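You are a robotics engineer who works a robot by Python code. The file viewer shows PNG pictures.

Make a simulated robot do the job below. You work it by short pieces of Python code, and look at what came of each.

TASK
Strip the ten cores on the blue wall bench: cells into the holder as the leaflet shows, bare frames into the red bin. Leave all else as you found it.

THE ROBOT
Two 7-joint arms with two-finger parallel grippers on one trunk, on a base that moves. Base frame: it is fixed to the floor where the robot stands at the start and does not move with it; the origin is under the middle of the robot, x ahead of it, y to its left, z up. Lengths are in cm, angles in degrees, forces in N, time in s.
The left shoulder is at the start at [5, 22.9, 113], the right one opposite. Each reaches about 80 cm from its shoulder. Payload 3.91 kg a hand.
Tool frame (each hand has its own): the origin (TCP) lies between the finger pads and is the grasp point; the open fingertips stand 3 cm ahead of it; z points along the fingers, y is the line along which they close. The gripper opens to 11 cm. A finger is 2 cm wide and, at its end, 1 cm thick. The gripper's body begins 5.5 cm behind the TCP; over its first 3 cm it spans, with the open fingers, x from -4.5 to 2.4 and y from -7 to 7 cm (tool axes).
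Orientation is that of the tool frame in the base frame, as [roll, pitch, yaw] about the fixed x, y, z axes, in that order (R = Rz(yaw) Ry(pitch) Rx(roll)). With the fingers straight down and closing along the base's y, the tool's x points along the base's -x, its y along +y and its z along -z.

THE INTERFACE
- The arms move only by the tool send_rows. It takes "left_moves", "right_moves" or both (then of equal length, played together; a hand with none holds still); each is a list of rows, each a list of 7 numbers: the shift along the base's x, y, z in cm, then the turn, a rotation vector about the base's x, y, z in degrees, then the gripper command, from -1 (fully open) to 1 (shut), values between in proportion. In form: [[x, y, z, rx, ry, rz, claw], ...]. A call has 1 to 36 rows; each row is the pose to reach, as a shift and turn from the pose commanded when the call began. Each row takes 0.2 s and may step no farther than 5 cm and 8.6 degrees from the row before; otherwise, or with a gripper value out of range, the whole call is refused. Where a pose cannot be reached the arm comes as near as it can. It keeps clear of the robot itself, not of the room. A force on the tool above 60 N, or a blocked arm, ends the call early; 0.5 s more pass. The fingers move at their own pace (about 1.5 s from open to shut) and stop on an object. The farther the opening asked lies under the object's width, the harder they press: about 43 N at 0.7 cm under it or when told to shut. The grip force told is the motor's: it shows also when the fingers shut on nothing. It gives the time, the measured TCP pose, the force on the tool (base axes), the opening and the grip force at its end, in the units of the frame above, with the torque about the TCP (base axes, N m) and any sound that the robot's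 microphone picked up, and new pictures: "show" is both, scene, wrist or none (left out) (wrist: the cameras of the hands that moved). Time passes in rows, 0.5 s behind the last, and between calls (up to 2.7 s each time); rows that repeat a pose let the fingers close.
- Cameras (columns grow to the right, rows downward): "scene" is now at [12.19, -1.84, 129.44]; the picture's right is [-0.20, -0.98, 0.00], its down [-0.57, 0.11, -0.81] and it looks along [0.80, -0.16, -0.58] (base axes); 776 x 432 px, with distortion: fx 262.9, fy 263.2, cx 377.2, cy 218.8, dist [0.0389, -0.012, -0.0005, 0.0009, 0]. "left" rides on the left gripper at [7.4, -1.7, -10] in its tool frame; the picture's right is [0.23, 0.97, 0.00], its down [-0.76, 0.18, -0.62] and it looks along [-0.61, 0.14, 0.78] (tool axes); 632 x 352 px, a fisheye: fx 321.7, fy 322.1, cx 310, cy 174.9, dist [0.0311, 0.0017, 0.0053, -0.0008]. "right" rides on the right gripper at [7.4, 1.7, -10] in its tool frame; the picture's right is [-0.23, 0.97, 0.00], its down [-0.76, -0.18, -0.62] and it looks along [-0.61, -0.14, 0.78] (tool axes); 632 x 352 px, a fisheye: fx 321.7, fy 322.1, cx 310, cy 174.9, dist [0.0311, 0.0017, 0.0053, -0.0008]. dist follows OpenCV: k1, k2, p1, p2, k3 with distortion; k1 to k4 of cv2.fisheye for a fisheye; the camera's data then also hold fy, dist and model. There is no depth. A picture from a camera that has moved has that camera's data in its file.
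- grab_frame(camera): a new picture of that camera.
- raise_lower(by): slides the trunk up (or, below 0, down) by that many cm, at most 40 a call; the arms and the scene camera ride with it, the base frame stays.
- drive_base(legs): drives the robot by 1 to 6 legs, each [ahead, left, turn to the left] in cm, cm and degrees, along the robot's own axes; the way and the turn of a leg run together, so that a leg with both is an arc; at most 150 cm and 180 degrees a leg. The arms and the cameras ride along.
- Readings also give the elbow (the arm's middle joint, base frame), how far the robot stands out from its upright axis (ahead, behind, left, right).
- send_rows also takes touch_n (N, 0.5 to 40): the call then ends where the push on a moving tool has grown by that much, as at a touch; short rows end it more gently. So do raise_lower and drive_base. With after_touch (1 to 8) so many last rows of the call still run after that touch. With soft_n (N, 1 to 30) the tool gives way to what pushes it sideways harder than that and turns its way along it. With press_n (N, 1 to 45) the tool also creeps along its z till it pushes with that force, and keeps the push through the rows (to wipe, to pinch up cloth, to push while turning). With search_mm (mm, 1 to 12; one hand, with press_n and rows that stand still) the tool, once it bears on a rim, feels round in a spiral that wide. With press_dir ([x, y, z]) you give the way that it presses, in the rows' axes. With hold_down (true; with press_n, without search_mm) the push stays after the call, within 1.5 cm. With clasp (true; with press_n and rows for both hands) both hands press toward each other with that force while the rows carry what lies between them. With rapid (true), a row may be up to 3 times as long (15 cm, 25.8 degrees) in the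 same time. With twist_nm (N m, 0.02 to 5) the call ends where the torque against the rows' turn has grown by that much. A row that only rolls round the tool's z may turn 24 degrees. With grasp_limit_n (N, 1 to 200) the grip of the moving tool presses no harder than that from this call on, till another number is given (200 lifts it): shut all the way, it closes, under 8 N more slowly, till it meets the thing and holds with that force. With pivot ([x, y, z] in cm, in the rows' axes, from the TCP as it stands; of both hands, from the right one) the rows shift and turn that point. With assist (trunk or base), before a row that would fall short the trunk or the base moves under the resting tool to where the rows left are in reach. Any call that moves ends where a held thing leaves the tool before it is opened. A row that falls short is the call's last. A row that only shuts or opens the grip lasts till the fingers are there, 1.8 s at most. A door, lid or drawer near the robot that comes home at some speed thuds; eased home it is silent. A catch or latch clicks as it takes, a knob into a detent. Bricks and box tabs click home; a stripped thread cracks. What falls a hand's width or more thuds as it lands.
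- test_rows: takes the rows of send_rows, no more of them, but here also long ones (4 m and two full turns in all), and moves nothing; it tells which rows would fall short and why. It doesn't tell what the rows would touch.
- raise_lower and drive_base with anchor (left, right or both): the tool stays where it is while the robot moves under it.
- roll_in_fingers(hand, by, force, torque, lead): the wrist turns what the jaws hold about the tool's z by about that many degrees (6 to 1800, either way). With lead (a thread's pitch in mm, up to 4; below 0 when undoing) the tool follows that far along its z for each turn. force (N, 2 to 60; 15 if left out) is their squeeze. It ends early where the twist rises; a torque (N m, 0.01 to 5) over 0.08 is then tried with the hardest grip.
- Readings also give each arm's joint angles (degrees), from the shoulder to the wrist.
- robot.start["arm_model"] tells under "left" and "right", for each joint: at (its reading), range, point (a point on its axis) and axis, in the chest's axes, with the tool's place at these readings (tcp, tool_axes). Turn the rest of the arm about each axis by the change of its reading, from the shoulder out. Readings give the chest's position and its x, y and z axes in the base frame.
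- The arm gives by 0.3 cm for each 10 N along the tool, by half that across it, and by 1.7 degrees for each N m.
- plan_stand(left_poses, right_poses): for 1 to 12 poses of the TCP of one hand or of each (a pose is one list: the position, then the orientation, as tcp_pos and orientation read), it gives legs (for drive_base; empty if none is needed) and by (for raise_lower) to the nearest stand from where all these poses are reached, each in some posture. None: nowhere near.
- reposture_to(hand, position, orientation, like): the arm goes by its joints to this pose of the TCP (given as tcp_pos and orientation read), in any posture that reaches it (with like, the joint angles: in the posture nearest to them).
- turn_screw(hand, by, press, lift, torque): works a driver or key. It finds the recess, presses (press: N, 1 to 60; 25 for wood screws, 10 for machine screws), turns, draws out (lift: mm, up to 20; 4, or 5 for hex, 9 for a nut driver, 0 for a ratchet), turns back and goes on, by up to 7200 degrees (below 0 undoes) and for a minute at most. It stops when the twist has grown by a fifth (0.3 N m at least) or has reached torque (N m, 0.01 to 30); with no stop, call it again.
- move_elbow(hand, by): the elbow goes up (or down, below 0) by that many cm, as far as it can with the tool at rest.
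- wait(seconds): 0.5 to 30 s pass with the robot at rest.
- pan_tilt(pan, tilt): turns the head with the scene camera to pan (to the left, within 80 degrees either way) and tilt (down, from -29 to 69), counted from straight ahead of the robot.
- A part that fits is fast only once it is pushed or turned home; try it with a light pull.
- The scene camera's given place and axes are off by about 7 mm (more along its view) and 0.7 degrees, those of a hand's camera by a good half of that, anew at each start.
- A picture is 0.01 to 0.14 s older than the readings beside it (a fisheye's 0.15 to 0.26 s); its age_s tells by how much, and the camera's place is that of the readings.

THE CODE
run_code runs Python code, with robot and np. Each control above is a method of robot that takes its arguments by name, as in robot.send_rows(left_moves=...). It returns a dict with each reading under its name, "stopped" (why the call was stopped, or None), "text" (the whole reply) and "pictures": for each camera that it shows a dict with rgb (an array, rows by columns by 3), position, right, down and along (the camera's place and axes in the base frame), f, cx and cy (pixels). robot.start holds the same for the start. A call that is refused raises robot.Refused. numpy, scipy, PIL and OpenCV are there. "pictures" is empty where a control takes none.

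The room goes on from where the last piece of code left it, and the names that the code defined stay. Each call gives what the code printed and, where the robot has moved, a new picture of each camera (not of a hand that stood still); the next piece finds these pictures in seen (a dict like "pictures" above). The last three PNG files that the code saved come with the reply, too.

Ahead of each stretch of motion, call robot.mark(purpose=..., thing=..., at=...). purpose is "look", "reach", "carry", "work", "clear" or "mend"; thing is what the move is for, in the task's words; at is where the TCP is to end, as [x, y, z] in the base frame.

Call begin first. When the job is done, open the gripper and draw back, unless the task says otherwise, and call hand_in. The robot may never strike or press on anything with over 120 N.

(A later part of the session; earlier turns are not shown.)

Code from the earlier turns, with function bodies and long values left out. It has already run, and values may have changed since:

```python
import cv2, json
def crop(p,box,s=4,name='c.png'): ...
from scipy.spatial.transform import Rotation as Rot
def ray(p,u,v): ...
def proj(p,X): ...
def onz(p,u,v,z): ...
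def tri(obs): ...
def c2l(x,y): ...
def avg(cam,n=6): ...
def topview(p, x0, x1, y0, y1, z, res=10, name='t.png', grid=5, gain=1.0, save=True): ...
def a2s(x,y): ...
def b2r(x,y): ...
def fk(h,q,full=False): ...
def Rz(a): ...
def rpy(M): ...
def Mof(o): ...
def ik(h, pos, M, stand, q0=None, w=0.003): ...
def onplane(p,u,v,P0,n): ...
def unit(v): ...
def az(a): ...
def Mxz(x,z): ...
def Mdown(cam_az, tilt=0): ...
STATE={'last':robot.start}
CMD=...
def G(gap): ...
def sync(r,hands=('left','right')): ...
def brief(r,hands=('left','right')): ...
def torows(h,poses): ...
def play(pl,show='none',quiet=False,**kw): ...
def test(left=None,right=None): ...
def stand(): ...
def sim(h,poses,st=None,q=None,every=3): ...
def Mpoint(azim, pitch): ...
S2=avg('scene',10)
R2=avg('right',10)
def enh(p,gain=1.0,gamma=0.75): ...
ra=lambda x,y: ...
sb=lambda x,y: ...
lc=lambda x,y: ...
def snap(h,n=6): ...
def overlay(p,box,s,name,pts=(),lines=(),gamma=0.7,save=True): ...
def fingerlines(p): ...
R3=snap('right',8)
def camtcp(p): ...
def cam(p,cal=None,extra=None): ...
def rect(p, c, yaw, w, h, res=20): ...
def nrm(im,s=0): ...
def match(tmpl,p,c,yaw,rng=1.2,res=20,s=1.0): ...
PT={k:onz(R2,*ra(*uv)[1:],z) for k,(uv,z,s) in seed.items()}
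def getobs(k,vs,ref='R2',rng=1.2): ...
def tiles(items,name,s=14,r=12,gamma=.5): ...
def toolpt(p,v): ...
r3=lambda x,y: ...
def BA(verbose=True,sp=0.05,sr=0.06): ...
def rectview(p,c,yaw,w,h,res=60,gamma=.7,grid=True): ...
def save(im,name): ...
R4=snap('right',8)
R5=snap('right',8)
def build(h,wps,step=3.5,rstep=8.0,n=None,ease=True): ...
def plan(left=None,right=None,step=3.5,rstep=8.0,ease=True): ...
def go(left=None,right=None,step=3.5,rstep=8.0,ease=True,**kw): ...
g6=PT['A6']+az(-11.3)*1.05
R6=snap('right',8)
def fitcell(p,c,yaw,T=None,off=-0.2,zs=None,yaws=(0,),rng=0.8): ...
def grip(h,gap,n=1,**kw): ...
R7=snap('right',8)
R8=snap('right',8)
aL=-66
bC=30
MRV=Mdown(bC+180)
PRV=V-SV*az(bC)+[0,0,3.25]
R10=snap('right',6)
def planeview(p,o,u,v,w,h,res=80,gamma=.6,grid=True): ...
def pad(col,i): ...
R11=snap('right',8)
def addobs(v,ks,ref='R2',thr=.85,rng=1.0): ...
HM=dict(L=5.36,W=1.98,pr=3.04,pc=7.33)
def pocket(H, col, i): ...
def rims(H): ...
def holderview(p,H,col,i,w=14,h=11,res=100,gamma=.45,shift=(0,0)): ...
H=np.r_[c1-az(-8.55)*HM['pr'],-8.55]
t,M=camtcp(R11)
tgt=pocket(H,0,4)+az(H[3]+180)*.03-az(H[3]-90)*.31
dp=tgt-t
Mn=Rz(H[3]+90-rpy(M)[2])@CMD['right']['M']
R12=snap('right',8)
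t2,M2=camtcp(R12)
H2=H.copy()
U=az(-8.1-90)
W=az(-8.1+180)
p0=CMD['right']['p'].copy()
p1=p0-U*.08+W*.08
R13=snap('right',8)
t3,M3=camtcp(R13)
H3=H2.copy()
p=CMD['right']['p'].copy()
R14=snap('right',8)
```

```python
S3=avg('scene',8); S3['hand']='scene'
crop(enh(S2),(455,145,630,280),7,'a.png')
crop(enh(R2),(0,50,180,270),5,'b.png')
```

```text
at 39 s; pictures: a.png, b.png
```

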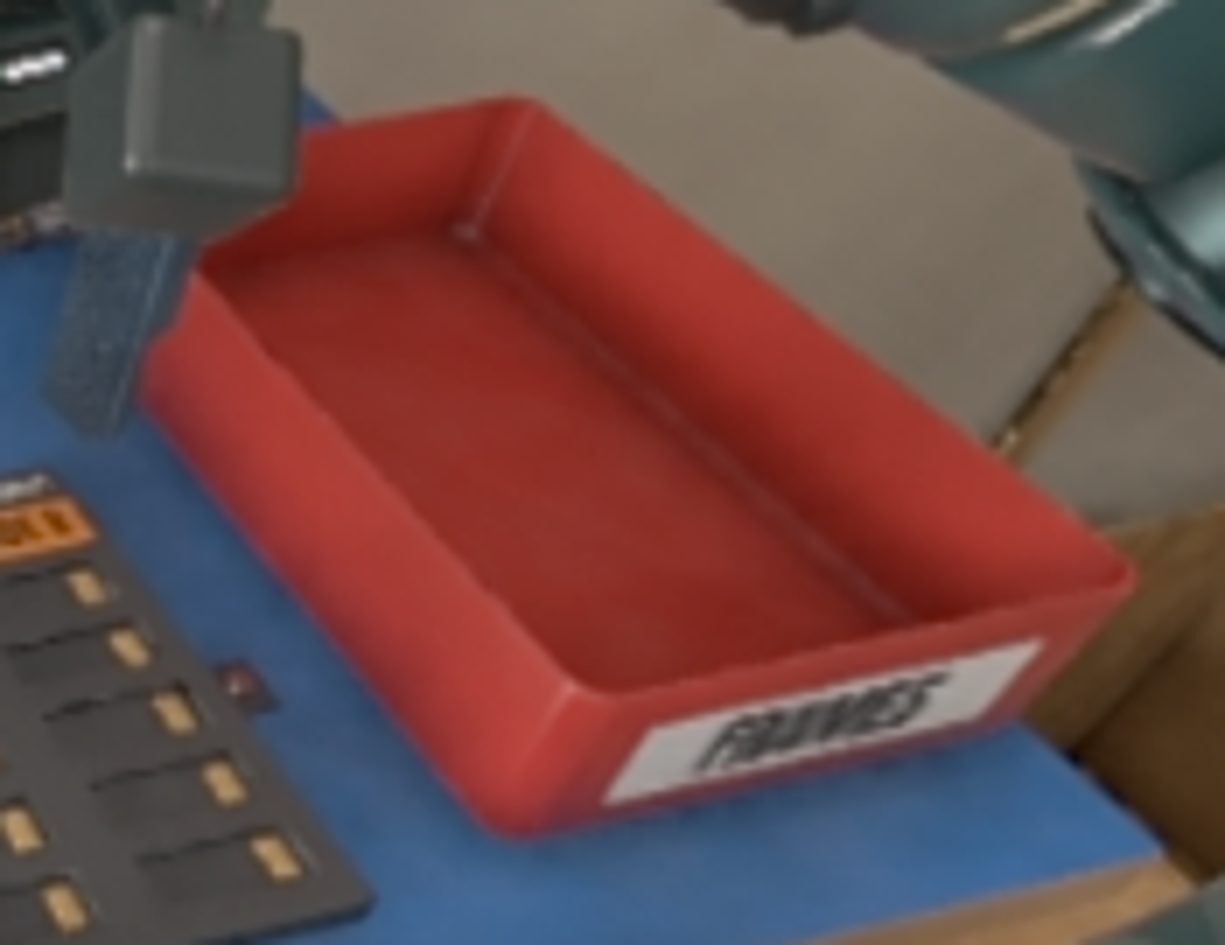

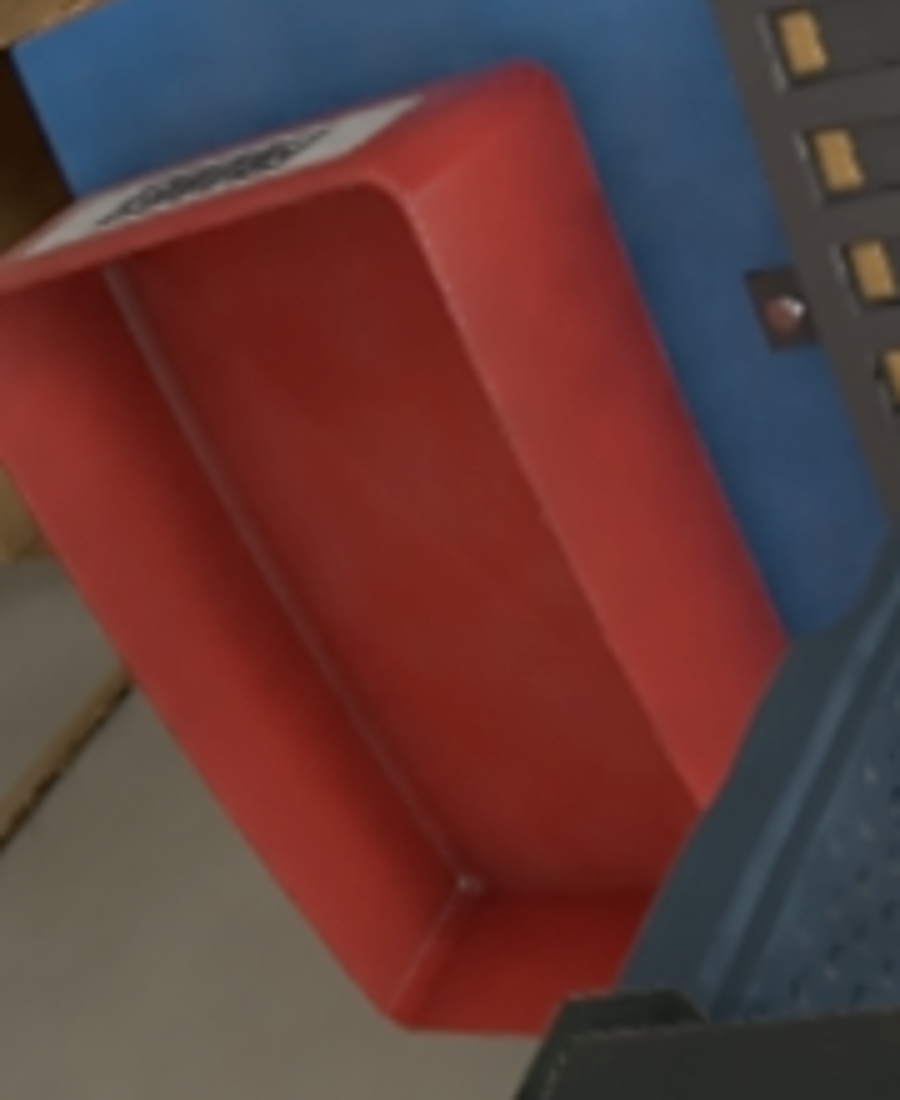

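```python
sa=lambda x,y:(455+x/7-.5,145+y/7-.5); rb=lambda x,y:(x/5-.5,50+y/5-.5)
cs=cam(S2);cr=cam(R2)
for n,uv in [('nl',(497,836)),('fr',(467,232)),('fl',(143,385)),('nr',(1020,715))]: print(n,onz(cs,*sa(*uv),85))
print(onz(cr,*rb(545,62),85),onz(cr,*rb(467,884),85.2))
for z in(90,91,92,93): print(z,[onz(cs,*sa(*uv),z)[:2] for uv in[(580,690),(1137,575),(528,97)]],onz(cr,*rb(392,188),z)[:2],onz(cr,*rb(392,1020),z)[:2])
def play(pl,show='none',quiet=False,**kw):
    n=len(next(iter(pl.values()))); i=0
    while i<n:
        m=n-i if n-i<=36 else min(36,(n-i+1)//2 if n-i<=72 else 36)
        part={h:v[i:i+m] for h,v in pl.items()}
        r=robot.send_rows(**{h+'_moves':torows(h,v) for h,v in part.items()},show=show,**kw)
        STATE['last']=r
        for h,v in part.items():
            meas=np.array(r[h+'_tcp_pos'],float)
            if r['stopped']:
                Ps=[CMD[h]['p']]+[x[0] for x in v]; best=None
                for j in range(len(v)):
                    a,b=Ps[j],Ps[j+1]; s=np.clip((meas-a)@(b-a)/max((b-a)@(b-a),1e-9),0,1); q=a+(b-a)*s; e=np.linalg.norm(q-meas)
                    if best is None or e<best[0]: best=(e,q,j)
                if best[0]<0.6 and Rot.from_matrix(Mof(r[h+'_orientation'])@v[best[2]][1].T).magnitude()<.03: CMD[h].update(p=best[1],M=v[best[2]][1].copy(),g=v[best[2]][2])
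                else: sync(r,[h]); CMD[h]['g']=v[best[2]][2]
            else:
                CMD[h].update(p=v[-1][0].copy(),M=v[-1][1].copy(),g=v[-1][2]); err=np.linalg.norm(meas-v[-1][0])
                if err>0.5: print('!! off by',h,round(err,2))
                elif np.linalg.norm(r[h+'_wrist_force'])<2.5 and m>3: CMD[h]['p']+=0.2*(meas-CMD[h]['p'])
        if r['stopped']: break
        i+=m
    if not quiet or r['stopped']: brief(r,list(pl))
    return r
def brief(r,hands=('left','right')):
    if r['stopped']: print('STOP:',r['stopped'][:110])
    for h in hands:
        print('t%.1f'%r['time_s'],h,r[h+'_tcp_pos'],r[h+'_orientation'],'F',r[h+'_wrist_force'],'gap',r[h+'_finger_gap'],'gf',r[h+'_gripper_force'],'q',np.round(r[h+'_joint angles']).astype(int).tolist(),'el',np.round(r[h+'_elbow']).astype(int).tolist())
    known=('time_s','left_','right_','trunk travel','robot x','stands out','chest ','head pan','left joints allow','right joints allow','stopped in')
    for ln in r['text'].split('\n'):
        if ln and not ln.startswith(known): print('  >>',ln)
MRF=Mdown(bC); PRF=PRV+[0,0,-.7]-az(bC)*.2
robot.mark(purpose='reach',thing='bare frame of the first core',at=PRF.tolist())
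p=CMD['right']['p']
w=[(p+[-3,7,8],Mdown(65),None),(PRF+[0,-4,4.2],Mdown(bC+6),None),(PRF+[0,0,3],MRF,None)]
test(right=w+[(PRF,None,None)])
r=go(right=w)
R15=snap('right',6); t,M=camtcp(R15)
save(planeview(R15,t+M@[0,0,3+3-.6],M[:,0],M[:,1],14,6,90,gamma=.5),'a.png')
```

```text
nl [ 59.64 -52.69  85.  ]
fr [ 86.02 -76.6   85.  ]
fl [ 82.92 -56.56  85.  ]
nr [ 56.82 -72.63  85.  ]
[ 59.45 -52.77  85.  ] [ 85.66 -76.36  85.2 ]
90 [array([ 60.9 , -54.81]), array([ 57.74, -75.16]), array([ 88.21, -79.72])] [ 60.03 -54.83] [ 87.87 -79.92]
91 [array([ 60.41, -53.77]), array([ 57.32, -73.67]), array([ 87.11, -78.13])] [ 59.89 -53.87] [ 86.81 -78.14]
92 [array([ 59.92, -52.73]), array([ 56.9 , -72.18]), array([ 86.02, -76.54])] [ 59.74 -52.91] [ 85.75 -76.36]
93 [array([ 59.43, -51.69]), array([ 56.49, -70.69]), array([ 84.93, -74.96])] [ 59.59 -51.95] [ 84.69 -74.58]
every row is in reach
t41.4 right [64.74, -13.62, 102.07] [179.7, -0.3, 29.7] F [0.9, 0.1, -0.5] gap 3.11 gf 0.1 q [80, 33, -77, 119, -94, 100, 54] el [60, -42, 116]
at 41 s; pictures: scene, right, a.png
```

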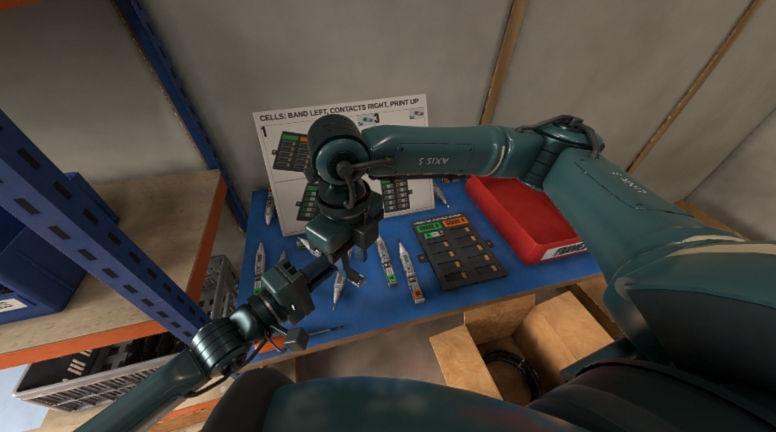

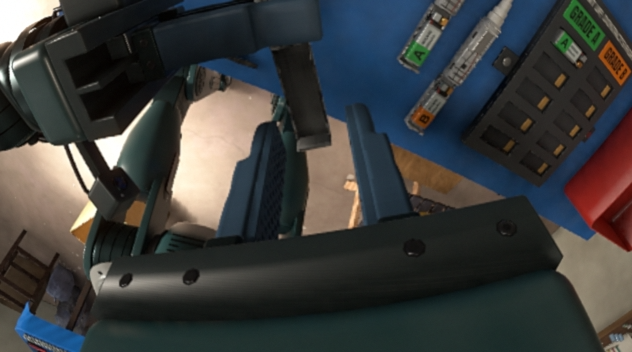

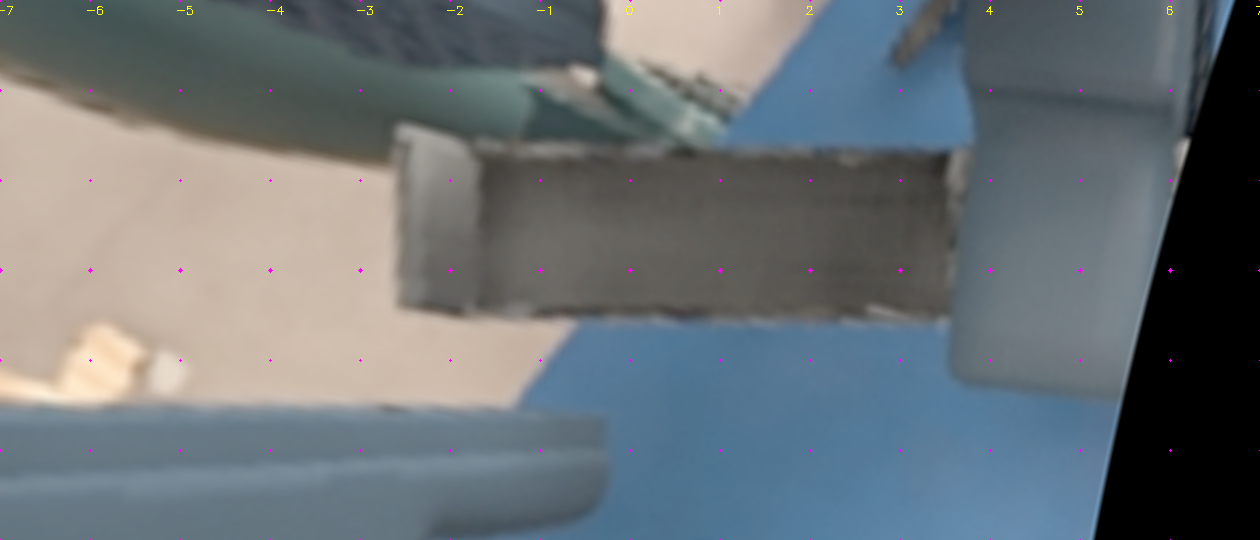

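```python
BIN0=np.array([59.7,-52.9,85.2]); BA_=-8.1
def binpos(k):
    lat=[15.6,11.8,8.0,4.2,13.7,9.9,6.1,15.2,11.5,7.5][k]; z=[.15,.15,.15,.15,1.6,1.6,1.6,3,3,3][k]
    return BIN0+az(BA_)*7.5+az(BA_-90)*lat+[0,0,3+z]
p=CMD['right']['p']+M[:,1]*(-.42)+M[:,0]*.25
r=go(right=[(p-[0,0,1],None,None),(p-[0,0,3],None,None)],step=2,ease=False,quiet=True)
r=grip('right',0,2,grasp_limit_n=20); brief(r,['left'])
PRF_used=CMD['right']['p'].copy(); print(PRF_used)
assert 1.8<r['right_finger_gap']<2.1
robot.mark(purpose='carry',thing='bare frame into the red bin',at=binpos(0).tolist())
r=grip('left',3.4,1)
p=CMD['right']['p']; b=binpos(0)
w=[(p+az(aL)*4.5,None,None),(np.r_[b[:2],98.5]+[0,4,0],Mdown(BA_),None),(np.r_[b[:2],95],None,None),(b+[0,0,.8],None,None)]
test(right=w)
r=go(right=w)
```

```text
t43.8 right [64.56, -13.05, 98.87] [179.5, -0.2, 29.8] F [1.9, -2.2, -0.3] gap 1.94 gf 21.5 q [76, 32, -80, 118, -99, 98, 54] el [59, -42, 114]
t43.8 left [68.37, -9.71, 96.74] [-89.9, 0.0, -156.2] F [-2.6, 2.6, 0.4] gap 1.41 gf 42.5 q [31, 35, -68, 111, -151, 1, -78] el [47, 35, 98]
[ 64.76 -13.    99.05]
t44.6 left [68.48, -9.63, 96.81] [-89.9, 0.1, -155.6] F [-0.6, -0.3, 0.9] gap 3.41 gf 0.2 q [30, 35, -67, 111, -151, 1, -78] el [47, 35, 97]
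every row is in reach
t49.3 right [64.83, -69.55, 89.32] [179.8, -0.3, -8.3] F [-0.6, 0.1, 0.5] gap 1.93 gf 20.7 q [62, 82, -80, 63, -85, 71, -12] el [39, -58, 118]
at 49 s; pictures: scene, right, left
```

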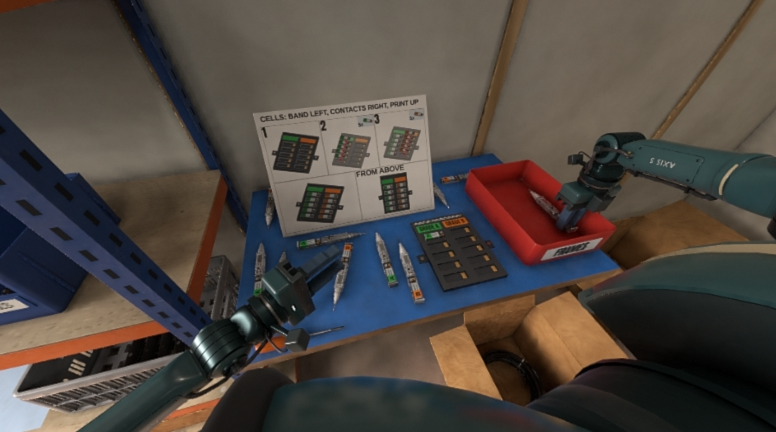

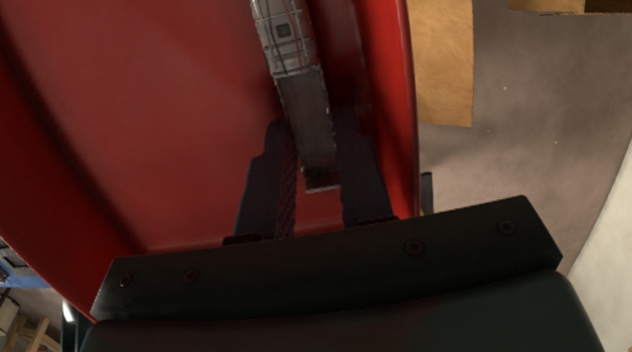

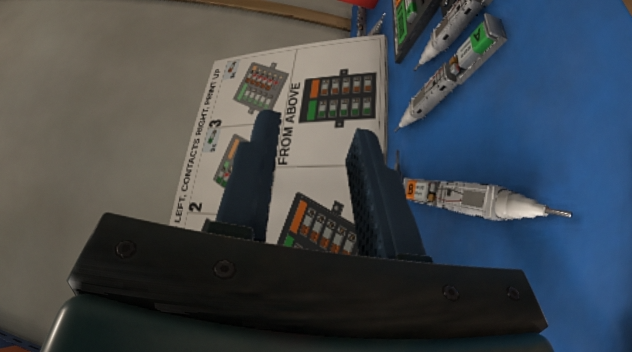

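```python
from scipy.optimize import minimize
def hp(im,res=30):
    g=np.log(im.astype(np.float32).mean(2)+12); return cv2.GaussianBlur(g,(0,0),.045*res)-cv2.GaussianBlur(g,(0,0),.3*res)
def corepatch(p,c,yaw,s0,s1,wd=1.3): return rect(p,np.array(c)+az(yaw)*(s0+s1)/2,yaw,s1-s0,wd,30)
def ncc(a,b): a=a-a.mean();b=b-b.mean(); return float((a*b).sum()/np.sqrt((a*a).sum()*(b*b).sum()))
REF={'A':(cam(R5),g6.copy(),-11.5)}
def fitcore(p,c,yaw,kind='A',s0=-2.0,s1=6.3,fitz=True,rng=1.2,yr=4,wd=1.3):
    q=cam(p); T=hp(corepatch(*REF[kind],s0,s1,wd)); best=None; c=np.array(c,float)
    for dy in np.arange(-yr,yr+.1,1.):
        m=c+az(yaw+dy)*(s0+s1)/2; im=hp(rect(q,m,yaw+dy,s1-s0+2*rng,wd+2*rng,30))
        mm=cv2.matchTemplate(im,T,cv2.TM_CCOEFF_NORMED); _,v,_,(i,j)=cv2.minMaxLoc(mm)
        if best is None or v>best[0]: best=(v,c+az(yaw+dy)*(i-(mm.shape[1]-1)/2)/30+az(yaw+dy-90)*(j-(mm.shape[0]-1)/2)/30,yaw+dy)
    c0,y0=best[1],best[2]; m0=c0+az(y0)*(s0+s1)/2; d=m0-q['position']; d=d/-d[2]
    def pose(x):
        y=y0+x[2]*10; m=m0+[x[0],x[1],0]-d*(x[3]*3 if fitz else 0); return m-az(y)*(s0+s1)/2,y
    f=lambda x:-ncc(hp(corepatch(q,*pose(x),s0,s1,wd)),T)
    s=minimize(f,np.zeros(4),method='Nelder-Mead',options=dict(initial_simplex=np.vstack([np.zeros(4),np.eye(4)*.06]),xatol=1e-3,fatol=1e-5))
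    c,y=pose(s.x); return c,y,-s.fun
for nm,p in(('R5',R5),('R6',R6),('R7',R7),('R8',R8),('R3',R3),('R4',R4)):
    for s0,s1,wd in((-2,6.3,1.3),(-2,5.7,.8)):
        c,y,sc=fitcore(p,g6,-11.5,s0=s0,s1=s1,wd=wd); t,M=camtcp(p); print(nm,c,round(y,2),round(sc,2),'tool',M.T@(c-t))
print(fitcore(R2,PT['A7']+az(-8.3)*1.05,-8.3,fitz=False), fitcore(R10,PT['A7']+az(-8.3)*1.05,-8.3,fitz=False))
p=CMD['right']['p'].copy()
r=go(right=[(p-[0,0,1.6],None,None)],step=.35,ease=False,touch_n=3)
```

```text
R5 [ 66.17 -18.3   86.1 ] -11.5 1.0 tool [-0.28 -0.36  4.45]
R5 [ 66.17 -18.3   86.1 ] -11.5 1.0 tool [-0.28 -0.36  4.45]
R6 [ 66.22 -18.42  86.03] -11.47 0.88 tool [-0.14  0.2   1.91]
R6 [ 66.21 -18.42  86.04] -11.42 0.95 tool [-0.13  0.2   1.9 ]
R7 [ 66.18 -18.41  86.  ] -11.52 0.75 tool [-0.1  -0.05  2.53]
R7 [ 66.17 -18.4   86.03] -11.58 0.94 tool [-0.08 -0.04  2.5 ]
R8 [ 66.32 -18.43  86.16] -11.71 0.76 tool [-0.11 -0.04  2.78]
R8 [ 66.31 -18.43  86.17] -11.47 0.85 tool [-0.1  -0.05  2.76]
R3 [ 66.27 -18.31  85.69] -11.56 0.92 tool [ 1.24 -0.18 11.21]
R3 [ 66.27 -18.31  85.68] -11.61 0.93 tool [ 1.24 -0.18 11.22]
R4 [ 65.91 -18.14  85.15] -11.49 0.96 tool [ 0.01 -0.27  5.37]
R4 [ 65.91 -18.14  85.16] -11.44 0.97 tool [ 0.02 -0.27  5.36]
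(array([ 68.83, -22.94,  86.07]), np.float64(-7.729527554876725), np.float64(0.7268551588058472)) (array([ 68.75, -22.7 ,  86.07]), np.float64(-8.13624349815707), np.float64(0.8340156078338623))
STOP: stopped in row 5 (right hand): the force on the tool changed by as much as was asked; the commanded pose now l
t50.7 right [64.72, -69.4, 88.45] [179.8, -0.3, -8.3] F [-0.3, 0.1, 0.6] gap 1.93 gf 21.6 q [61, 81, -81, 62, -85, 70, -12] el [39, -58, 117]
at 51 s; pictures: scene, right
```

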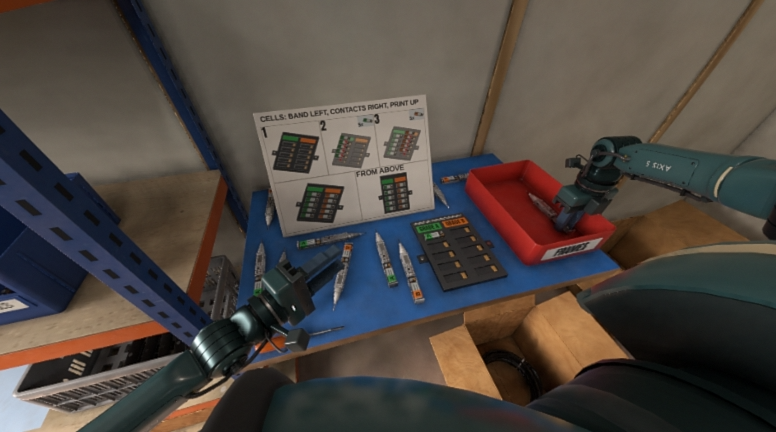

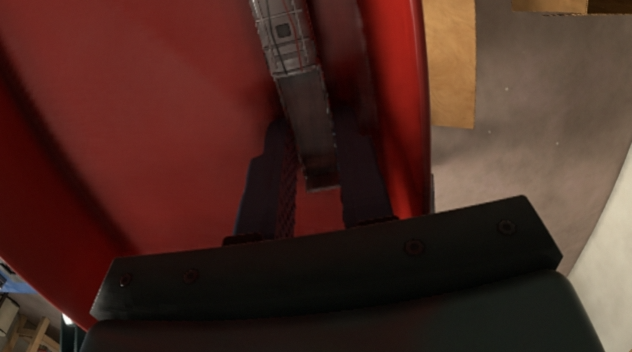

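```python
GOAL=np.array([-.10,-.045,2.76])
def leave_bin_to(c,yaw,left=None,hov=4.6,extra=None):
    grip('right',2.7,1,quiet=True)
    p=CMD['right']['p'].copy(); a0=rpy(CMD['right']['M'])[2]; a1=yaw+180
    tgt=np.r_[c[:2],86.1+hov]; top=np.r_[p[:2],97.]
    f=lambda s,z:np.r_[(top+(tgt-top)*s)[:2],z]
    w=[(top,None,None),(f(.45,98),Mdown(a0+(a1-a0)*.5),G(2.8))]+(extra or [])+[(f(.95,tgt[2]+2.5),Mdown(a0+(a1-a0)*.95),None),(tgt,Mdown(a1),None)]
    return go(left=left,right=w,rstep=8.4)
c7=np.array([68.78,-22.85,86.1])
robot.mark(purpose='reach',thing='green cell of the second core',at=[68.8,-22.85,88.85])
r=leave_bin_to(c7,-8)
def lookcore(c,yaw,kind='A',**kw):
    p=snap('right',6); c,y,sc=fitcore(p,c,yaw,kind,**kw); t,M=camtcp(p); rel=M.T@(c-t)
    dy=((y+180)-rpy(M)[2]+180)%360-180
    print('core',c,'yaw %.2f score %.2f'%(y,sc),'tool',rel,'dyaw %.2f'%dy)
    save(np.vstack([rectview(p,c+az(y)*2,y,11,4,110)]),'a.png')
    return dict(p=p,c=c,yaw=y,sc=sc,rel=rel,dy=dy)
K=lookcore(c7,-8)
```

```text
t56.9 right [68.71, -22.91, 90.78] [179.7, 0.0, 172.1] F [0.4, -0.9, -0.3] gap 2.7 gf 0.1 q [68, 47, -84, 111, -107, 86, -109] el [54, -49, 112]
core [ 68.8  -22.75  86.  ] yaw -7.72 score 0.86 tool [0.06 0.23 4.52] dyaw 0.22
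at 57 s; pictures: scene, right, a.png
```

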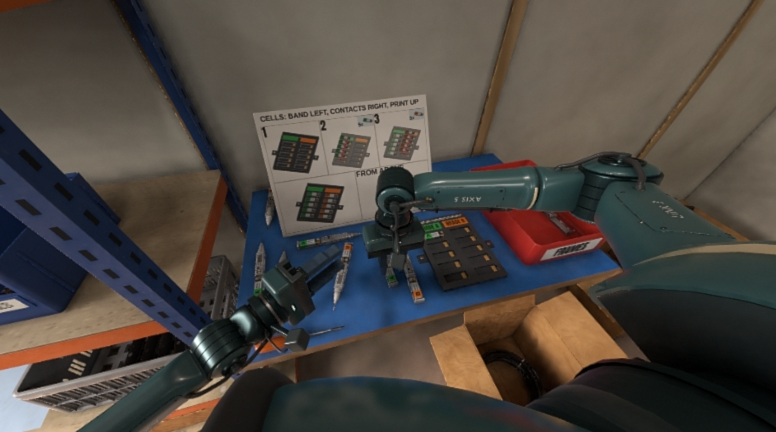

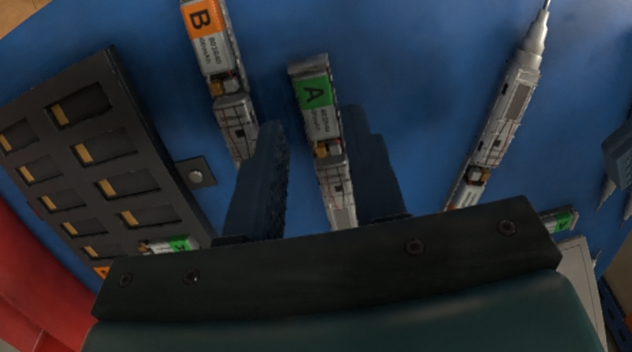

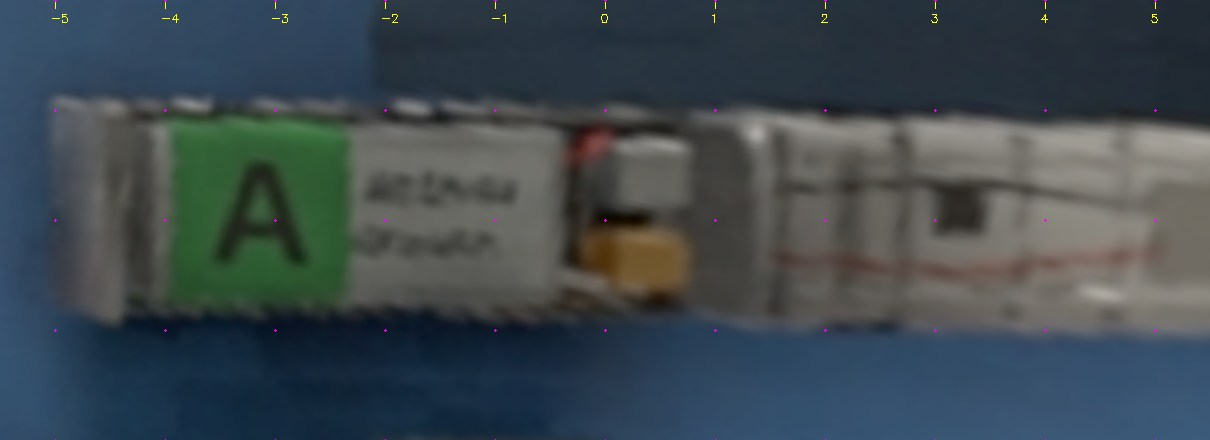

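```python
for nm,p,c,y in(('R6',R6,g6,-11.5),('R7',R7,g6,-11.5),('R8',R8,g6,-11.5),('K',K['p'],c7,-8)):
    for s0,s1,wd in((-2.2,3.0,1.3),(-2.2,3.8,1.2),(-3.1,3.8,1.0),(-2.2,3.8,2.3)):
        cc,yy,sc=fitcore(p,c,y,s0=s0,s1=s1,wd=wd); t,M=camtcp(p); print(nm,(s0,s1,wd),round(yy,2),round(sc,2),'tool',M.T@(cc-t))
print(CMD['right']['p'])
```

```text
R6 (-2.2, 3.0, 1.3) -11.47 0.94 tool [-0.19  0.18  1.99]
R6 (-2.2, 3.8, 1.2) -11.48 0.93 tool [-0.16  0.19  1.95]
R6 (-3.1, 3.8, 1.0) -11.52 0.95 tool [-0.16  0.19  1.94]
R6 (-2.2, 3.8, 2.3) -11.42 0.84 tool [-0.2   0.17  2.01]
R7 (-2.2, 3.0, 1.3) -11.61 0.93 tool [-0.11 -0.05  2.54]
R7 (-2.2, 3.8, 1.2) -11.58 0.93 tool [-0.1  -0.05  2.54]
R7 (-3.1, 3.8, 1.0) -11.51 0.94 tool [-0.1  -0.05  2.53]
R7 (-2.2, 3.8, 2.3) -11.89 0.63 tool [-0.15 -0.04  2.61]
R8 (-2.2, 3.0, 1.3) -11.74 0.89 tool [-0.14 -0.05  2.83]
R8 (-2.2, 3.8, 1.2) -11.56 0.87 tool [-0.12 -0.05  2.79]
R8 (-3.1, 3.8, 1.0) -11.53 0.91 tool [-0.12 -0.05  2.79]
R8 (-2.2, 3.8, 2.3) -11.79 0.47 tool [-0.15 -0.04  2.85]
K (-2.2, 3.0, 1.3) -8.24 0.97 tool [0.09 0.24 4.46]
K (-2.2, 3.8, 1.2) -8.21 0.96 tool [0.08 0.24 4.49]
K (-3.1, 3.8, 1.0) -8.23 0.96 tool [0.07 0.24 4.5 ]
K (-2.2, 3.8, 2.3) -8.21 0.84 tool [0.05 0.22 4.54]
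[ 68.77 -22.86  90.72]
at 57 s; pictures: none, as the robot has not moved
```

```python
GOAL=np.array([-.12,-.05,2.77])
def lookcore(c,yaw,kind='A',s0=-3.1,s1=3.8,wd=1.0,**kw):
    p=snap('right',6); c,y,sc=fitcore(p,c,yaw,kind,s0=s0,s1=s1,wd=wd,**kw); t,M=camtcp(p); rel=M.T@(c-t)
    dy=((y+180)-rpy(M)[2]+180)%360-180
    print('core',c,'yaw %.2f score %.2f'%(y,sc),'tool',rel,'dyaw %.2f'%dy,'cmd',CMD['right']['p'])
    save(np.vstack([rectview(p,c+az(y)*2,y,11,4,110)]),'a.png')
    return dict(p=p,c=c,yaw=y,sc=sc,rel=rel,dy=dy)
def gripcell(K):
    c=CMD['right']; Mn=Rz(K['dy'])@c['M']; pn=c['p']+c['M']@K['rel']-Mn@GOAL
    go(right=[(pn+[0,0,.8],Mn,None),(pn,None,G(2.45))],step=1.0,quiet=True)
    r=grip('right',0,1,grasp_limit_n=22)
    return 1.45<r['right_finger_gap']<1.65
def to_vise(name,via=None,left=None):
    robot.mark(purpose='carry',thing=name+', to the left hand',at=PRV.tolist())
    p=CMD['right']['p'].copy()
    w=[(p+[0,0,3],None,None)]+(via or [])+[(PRV+az(aL)*4.2,MRV,None),(PRV,None,None)]
    r=go(left=left,right=w,quiet=False)
    return r
def pull(name):
    robot.mark(purpose='work',thing=name+', pulled out of its frame',at=(PRV+[0,0,2.5]).tolist())
    r=grip('left',0,1,grasp_limit_n=40)
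    assert 1.25<r['left_finger_gap']<1.55
    p=CMD['right']['p'].copy()
    r=go(right=[(p+[0,0,2.5],None,None)],step=.3,ease=False)
    return r
K=lookcore(c7,-8)
ok=gripcell(K); assert ok
r=to_vise('second core')
r=pull('green cell')
```

```text
core [ 68.8  -22.74  86.02] yaw -8.19 score 0.96 tool [0.07 0.24 4.51] dyaw -0.25 cmd [ 68.77 -22.86  90.72]
t59.4 right [68.53, -22.53, 88.69] [179.7, 0.0, 171.4] F [-0.1, -0.1, -0.6] gap 1.55 gf 19.2 q [66, 46, -85, 110, -109, 84, -108] el [54, -49, 111]
t61.7 right [64.94, -13.4, 99.59] [179.9, 0.0, -150.2] F [0.5, -0.4, -0.9] gap 1.55 gf 19.2 q [79, 33, -82, 118, -97, 96, -127] el [59, -43, 115]
t62.5 left [68.71, -9.7, 96.68] [-90.0, 0.1, -155.6] F [0.8, -0.5, -0.9] gap 1.38 gf 42.8 q [30, 35, -67, 111, -151, 1, -78] el [47, 34, 98]
t64.6 right [65.03, -13.45, 101.98] [179.9, 0.1, -150.3] F [-0.1, -0.2, 0.3] gap 1.55 gf 18.9 q [81, 33, -80, 118, -94, 98, -126] el [60, -43, 117]
  >> heard: pop
at 65 s; pictures: scene, right, left, a.png
```

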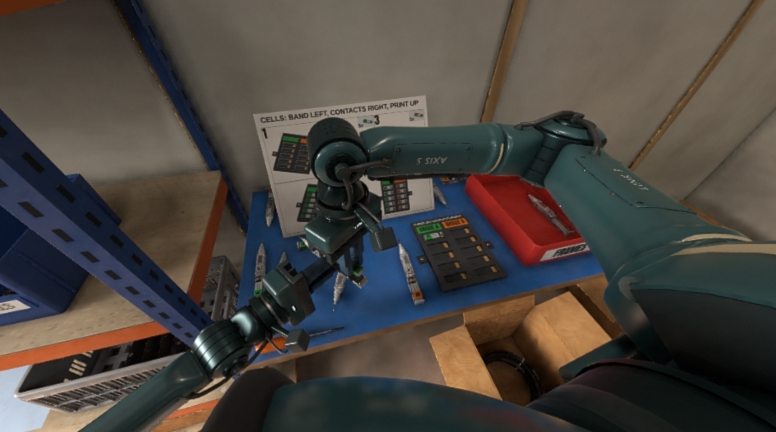

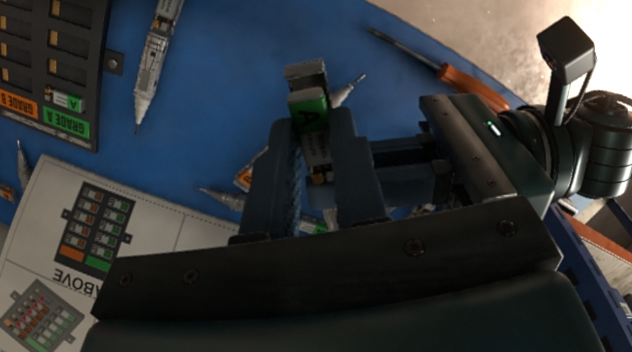

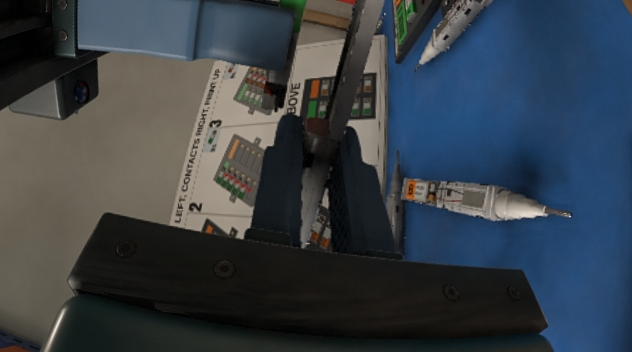

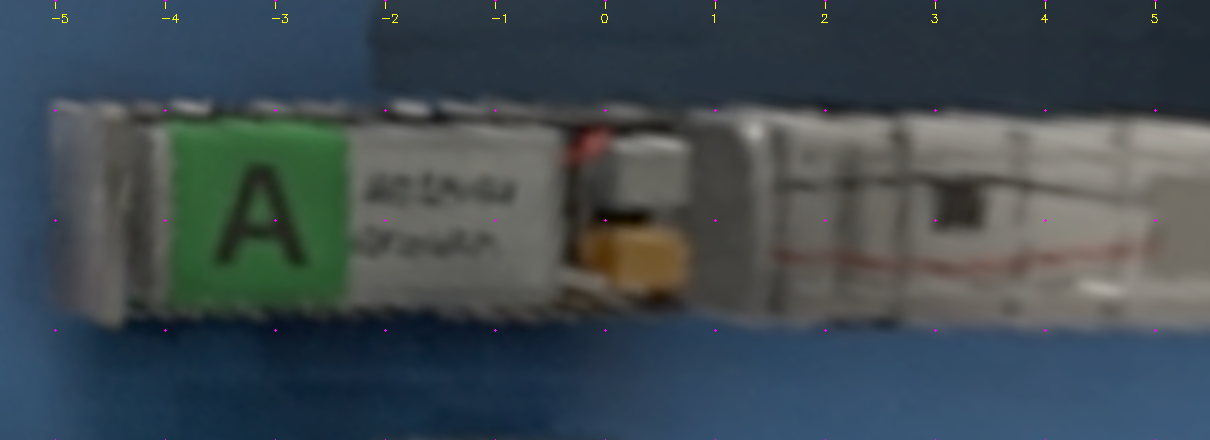

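```python
HREF=H.copy()
OCC=np.ones((352,632),np.uint8)
cv2.fillPoly(OCC,[np.array([(0,352),(80,352),(85,300),(106,252),(225,230),(246,150),(262,146),(266,118),(280,112),(280,82),(324,77),(330,101),(355,101),(362,132),(374,133),(394,212),(530,190),(566,250),(612,352)],np.int32)],0)
FILLED=[(0,4)]
def fitholder(p,H0,ref=None,Href=None,res=20):
    ref=cam(R11) if ref is None else ref; Href=HREF if Href is None else Href; q=cam(p)
    us=np.arange(-6.4,11.5,1/res); ws=np.arange(-2.2,18.5,1/res); UU,WW=np.meshgrid(us,ws)
    def samp(q,Hh):
        X=np.array(Hh[:3])+UU[...,None]*az(Hh[3]-90)+WW[...,None]*az(Hh[3]); uv=proj(q,X).astype(np.float32)
        return hp(cv2.remap(q['rgb'],uv[...,0],uv[...,1],cv2.INTER_LINEAR),res),uv
    def vis(uv): return cv2.remap(OCC,uv[...,0],uv[...,1],cv2.INTER_NEAREST,borderValue=0)
    T,uv=samp(ref,Href); m=vis(uv)&vis(samp(q,H0)[1])
    m[(UU<-4.0)&(np.abs(WW-6.6)>1.4)]=0
    for c,i in FILLED: m[(np.abs(UU-HM['pc']*c-.2)<3.1)&(np.abs(WW-HM['pr']*i)<1.25)]=0
    m=cv2.erode(m,np.ones((13,13),np.uint8))>0
    mid=np.array(H0[:3])+UU[m].mean()*az(H0[3]-90)+WW[m].mean()*az(H0[3]); d=mid-q['position']; d/=-d[2]; arm=np.array(H0[:3])-mid
    def pose(x): return np.r_[mid+[x[0],x[1],0]-d*x[3]*2+Rz(x[2]*6)@arm,H0[3]+x[2]*6]
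    f=lambda x:-ncc(samp(q,pose(x))[0][m],T[m])
    g=[np.array([a,b,0,0]) for a in(-.3,-.15,0,.15,.3) for b in(-.3,-.15,0,.15,.3)]; x0=min(g,key=f)
    s=minimize(f,x0,method='Nelder-Mead',options=dict(initial_simplex=x0+np.vstack([np.zeros(4),np.eye(4)*.08]),xatol=3e-3,fatol=1e-4))
    return pose(s.x),-s.fun
def heldcell(p,kind='A'):
    t,M=camtcp(p); c,y,sc=fitcore(p,t+M@GOAL,rpy(M)[2]-180,kind,s0=-2.0,s1=2.7,wd=.8,yr=1,rng=.5); return M.T@(c-t),sc
HW=np.array([62.78,-35.85,85.98,-8.1])
for nm,p in(('R11',R11),('R12',R12),('R13',R13)):
    Hf,sc=fitholder(p,HW); t,M=camtcp(p); print(nm,Hf,round(sc,2),'pocket in tool',M.T@(pocket(Hf,0,4)-t),'dyaw',Hf[3]+90-rpy(M)[2],'cell',heldcell(p))
def to_holder(col,i,name):
    ph=pocket(HW,col,i)-az(HW[3]-90)*.28; ph[2]=90.4
    robot.mark(purpose='carry',thing=name+' into the holder',at=[ph[0],ph[1],89.1])
    pr=CMD['right']['p'].copy()
    return go(right=[(pr+[.3,-3.5,.3],Mdown(bC+180-12),None),(ph+[-.7,2.5,4.5],Mdown(HW[3]+90+14),None),(ph+[0,0,1.2],Mdown(HW[3]+90),None),(ph,None,None)],rstep=8.4)
def lookpocket(col,i,kind='A',**kw):
    p=snap('right',8); Hf,sc=fitholder(p,HW,**kw); t,M=camtcp(p); rel=M.T@(pocket(Hf,col,i)-t); cell,s2=heldcell(p,kind)
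    print('holder',Hf,'score %.2f'%sc,'pocket in tool',rel,'dyaw %.2f'%(Hf[3]+90-rpy(M)[2]),'cell',cell,round(s2,2),'cmd',CMD['right']['p'])
    save(holderview(p,Hf,col,i,13,12,95,shift=(0.5,0)),'a.png')
    return dict(p=p,H=Hf,rel=rel,cell=cell,dy=Hf[3]+90-rpy(M)[2])
r=to_holder(0,3,'green cell')
Q=lookpocket(0,3)
```

```text
R11 [ 62.71 -36.07  86.1   -8.55] 1.0 pocket in tool [-0.46  0.19  5.82] dyaw -0.6389464368022288 cell (array([-0.22, -0.08,  2.98]), np.float64(0.928522527217865))
R12 [ 62.78 -35.83  86.08  -7.89] 0.97 pocket in tool [-0.14  0.02  3.78] dyaw 0.5280892767692222 cell (array([-0.2 , -0.07,  2.94]), np.float64(0.9391056895256042))
R13 [ 62.83 -35.95  85.95  -7.85] 0.97 pocket in tool [-0.31  0.1   3.1 ] dyaw 0.4988819056850957 cell (array([-0.2 , -0.07,  2.94]), np.float64(0.91768479347229))
t68.6 right [71.8, -36.98, 90.19] [179.7, -0.1, 81.7] F [0.4, -0.3, -0.4] gap 1.55 gf 18.5 q [66, 63, -80, 102, -103, 81, -43] el [47, -54, 114]
holder [ 62.55 -35.78  85.76  -7.94] score 0.94 pocket in tool [-0.03 -0.18  4.39] dyaw 0.37 cell [-0.31 -0.07  2.82] 0.92 cmd [ 71.84 -36.88  90.36]
at 69 s; pictures: scene, right, a.png
```

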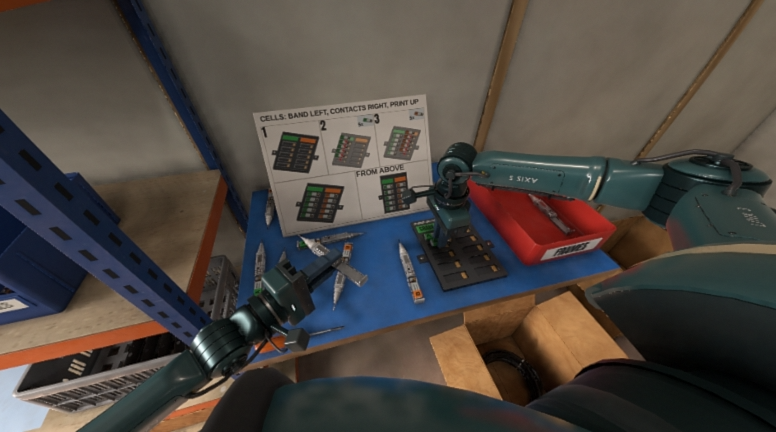

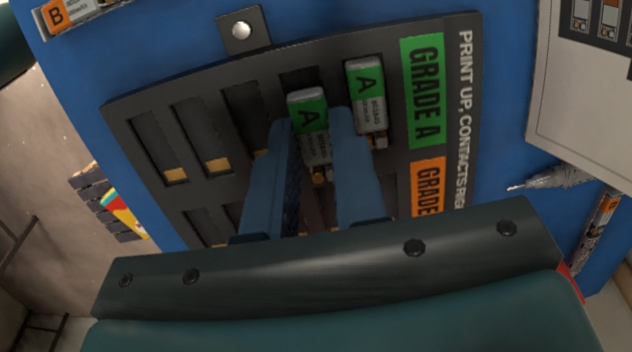

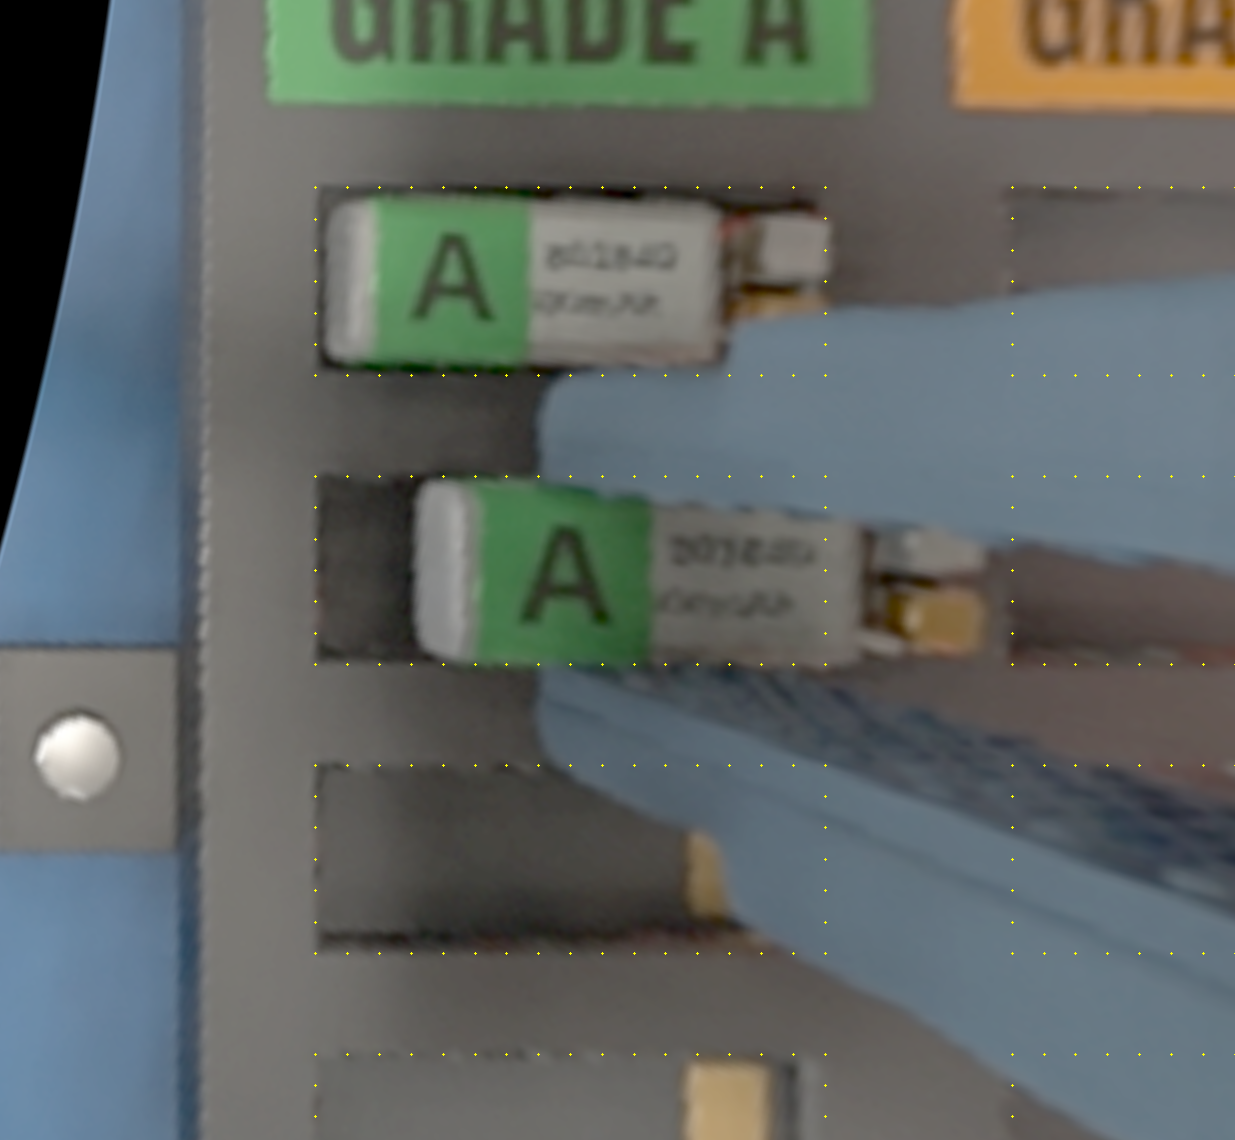

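```python
def insert(Q,col,i,kind='A',**kw):
    c=CMD['right']; cx=7.4-(7.4-Q['cell'][0])*((Q['cell'][2]+2.88)/2+10)/(Q['cell'][2]+10)
    goal=np.array([-.31+(cx+.18),0.0,3.1]); Mn=Rz(np.clip(Q['dy'],-2,2)*.7)@c['M']
    pn=c['p']+c['M']@Q['rel']-Mn@goal; print('shift',pn-c['p'])
    r=go(right=[(pn+[0,0,.65],Mn,None),(pn-[0,0,.45],None,None)],step=.25,ease=False,touch_n=3,quiet=True)
    p=snap('right',6); Hf,sc=fitholder(p,HW,**kw); t,M=camtcp(p); rel=M.T@(pocket(Hf,col,i)-t); cell,s2=heldcell(p,kind)
    print('after: pocket in tool',rel,'score %.2f'%sc,'goal',goal,'cell',cell,'cmd z vs planned %.2f'%(CMD['right']['p'][2]-pn[2]))
    save(holderview(p,Hf,col,i,13,12,95,shift=(0.5,0)),'a.png')
    return rel
rel=insert(Q,0,3)
```

```text
shift [-0.12  0.44 -1.29]
STOP: stopped in row 8 (right hand): the force on the tool changed by as much as was asked; the commanded pose now l
t70.8 right [71.83, -36.51, 89.16] [179.7, -0.2, 82.3] F [0.3, 0.3, 0.6] gap 1.55 gf 19.7 q [65, 62, -80, 102, -104, 80, -42] el [48, -54, 114]
after: pocket in tool [-0.5   0.07  3.1 ] score 0.92 goal [-0.46  0.    3.1 ] cell [-0.32 -0.08  2.86] cmd z vs planned 0.10
at 71 s; pictures: scene, right, a.png
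```

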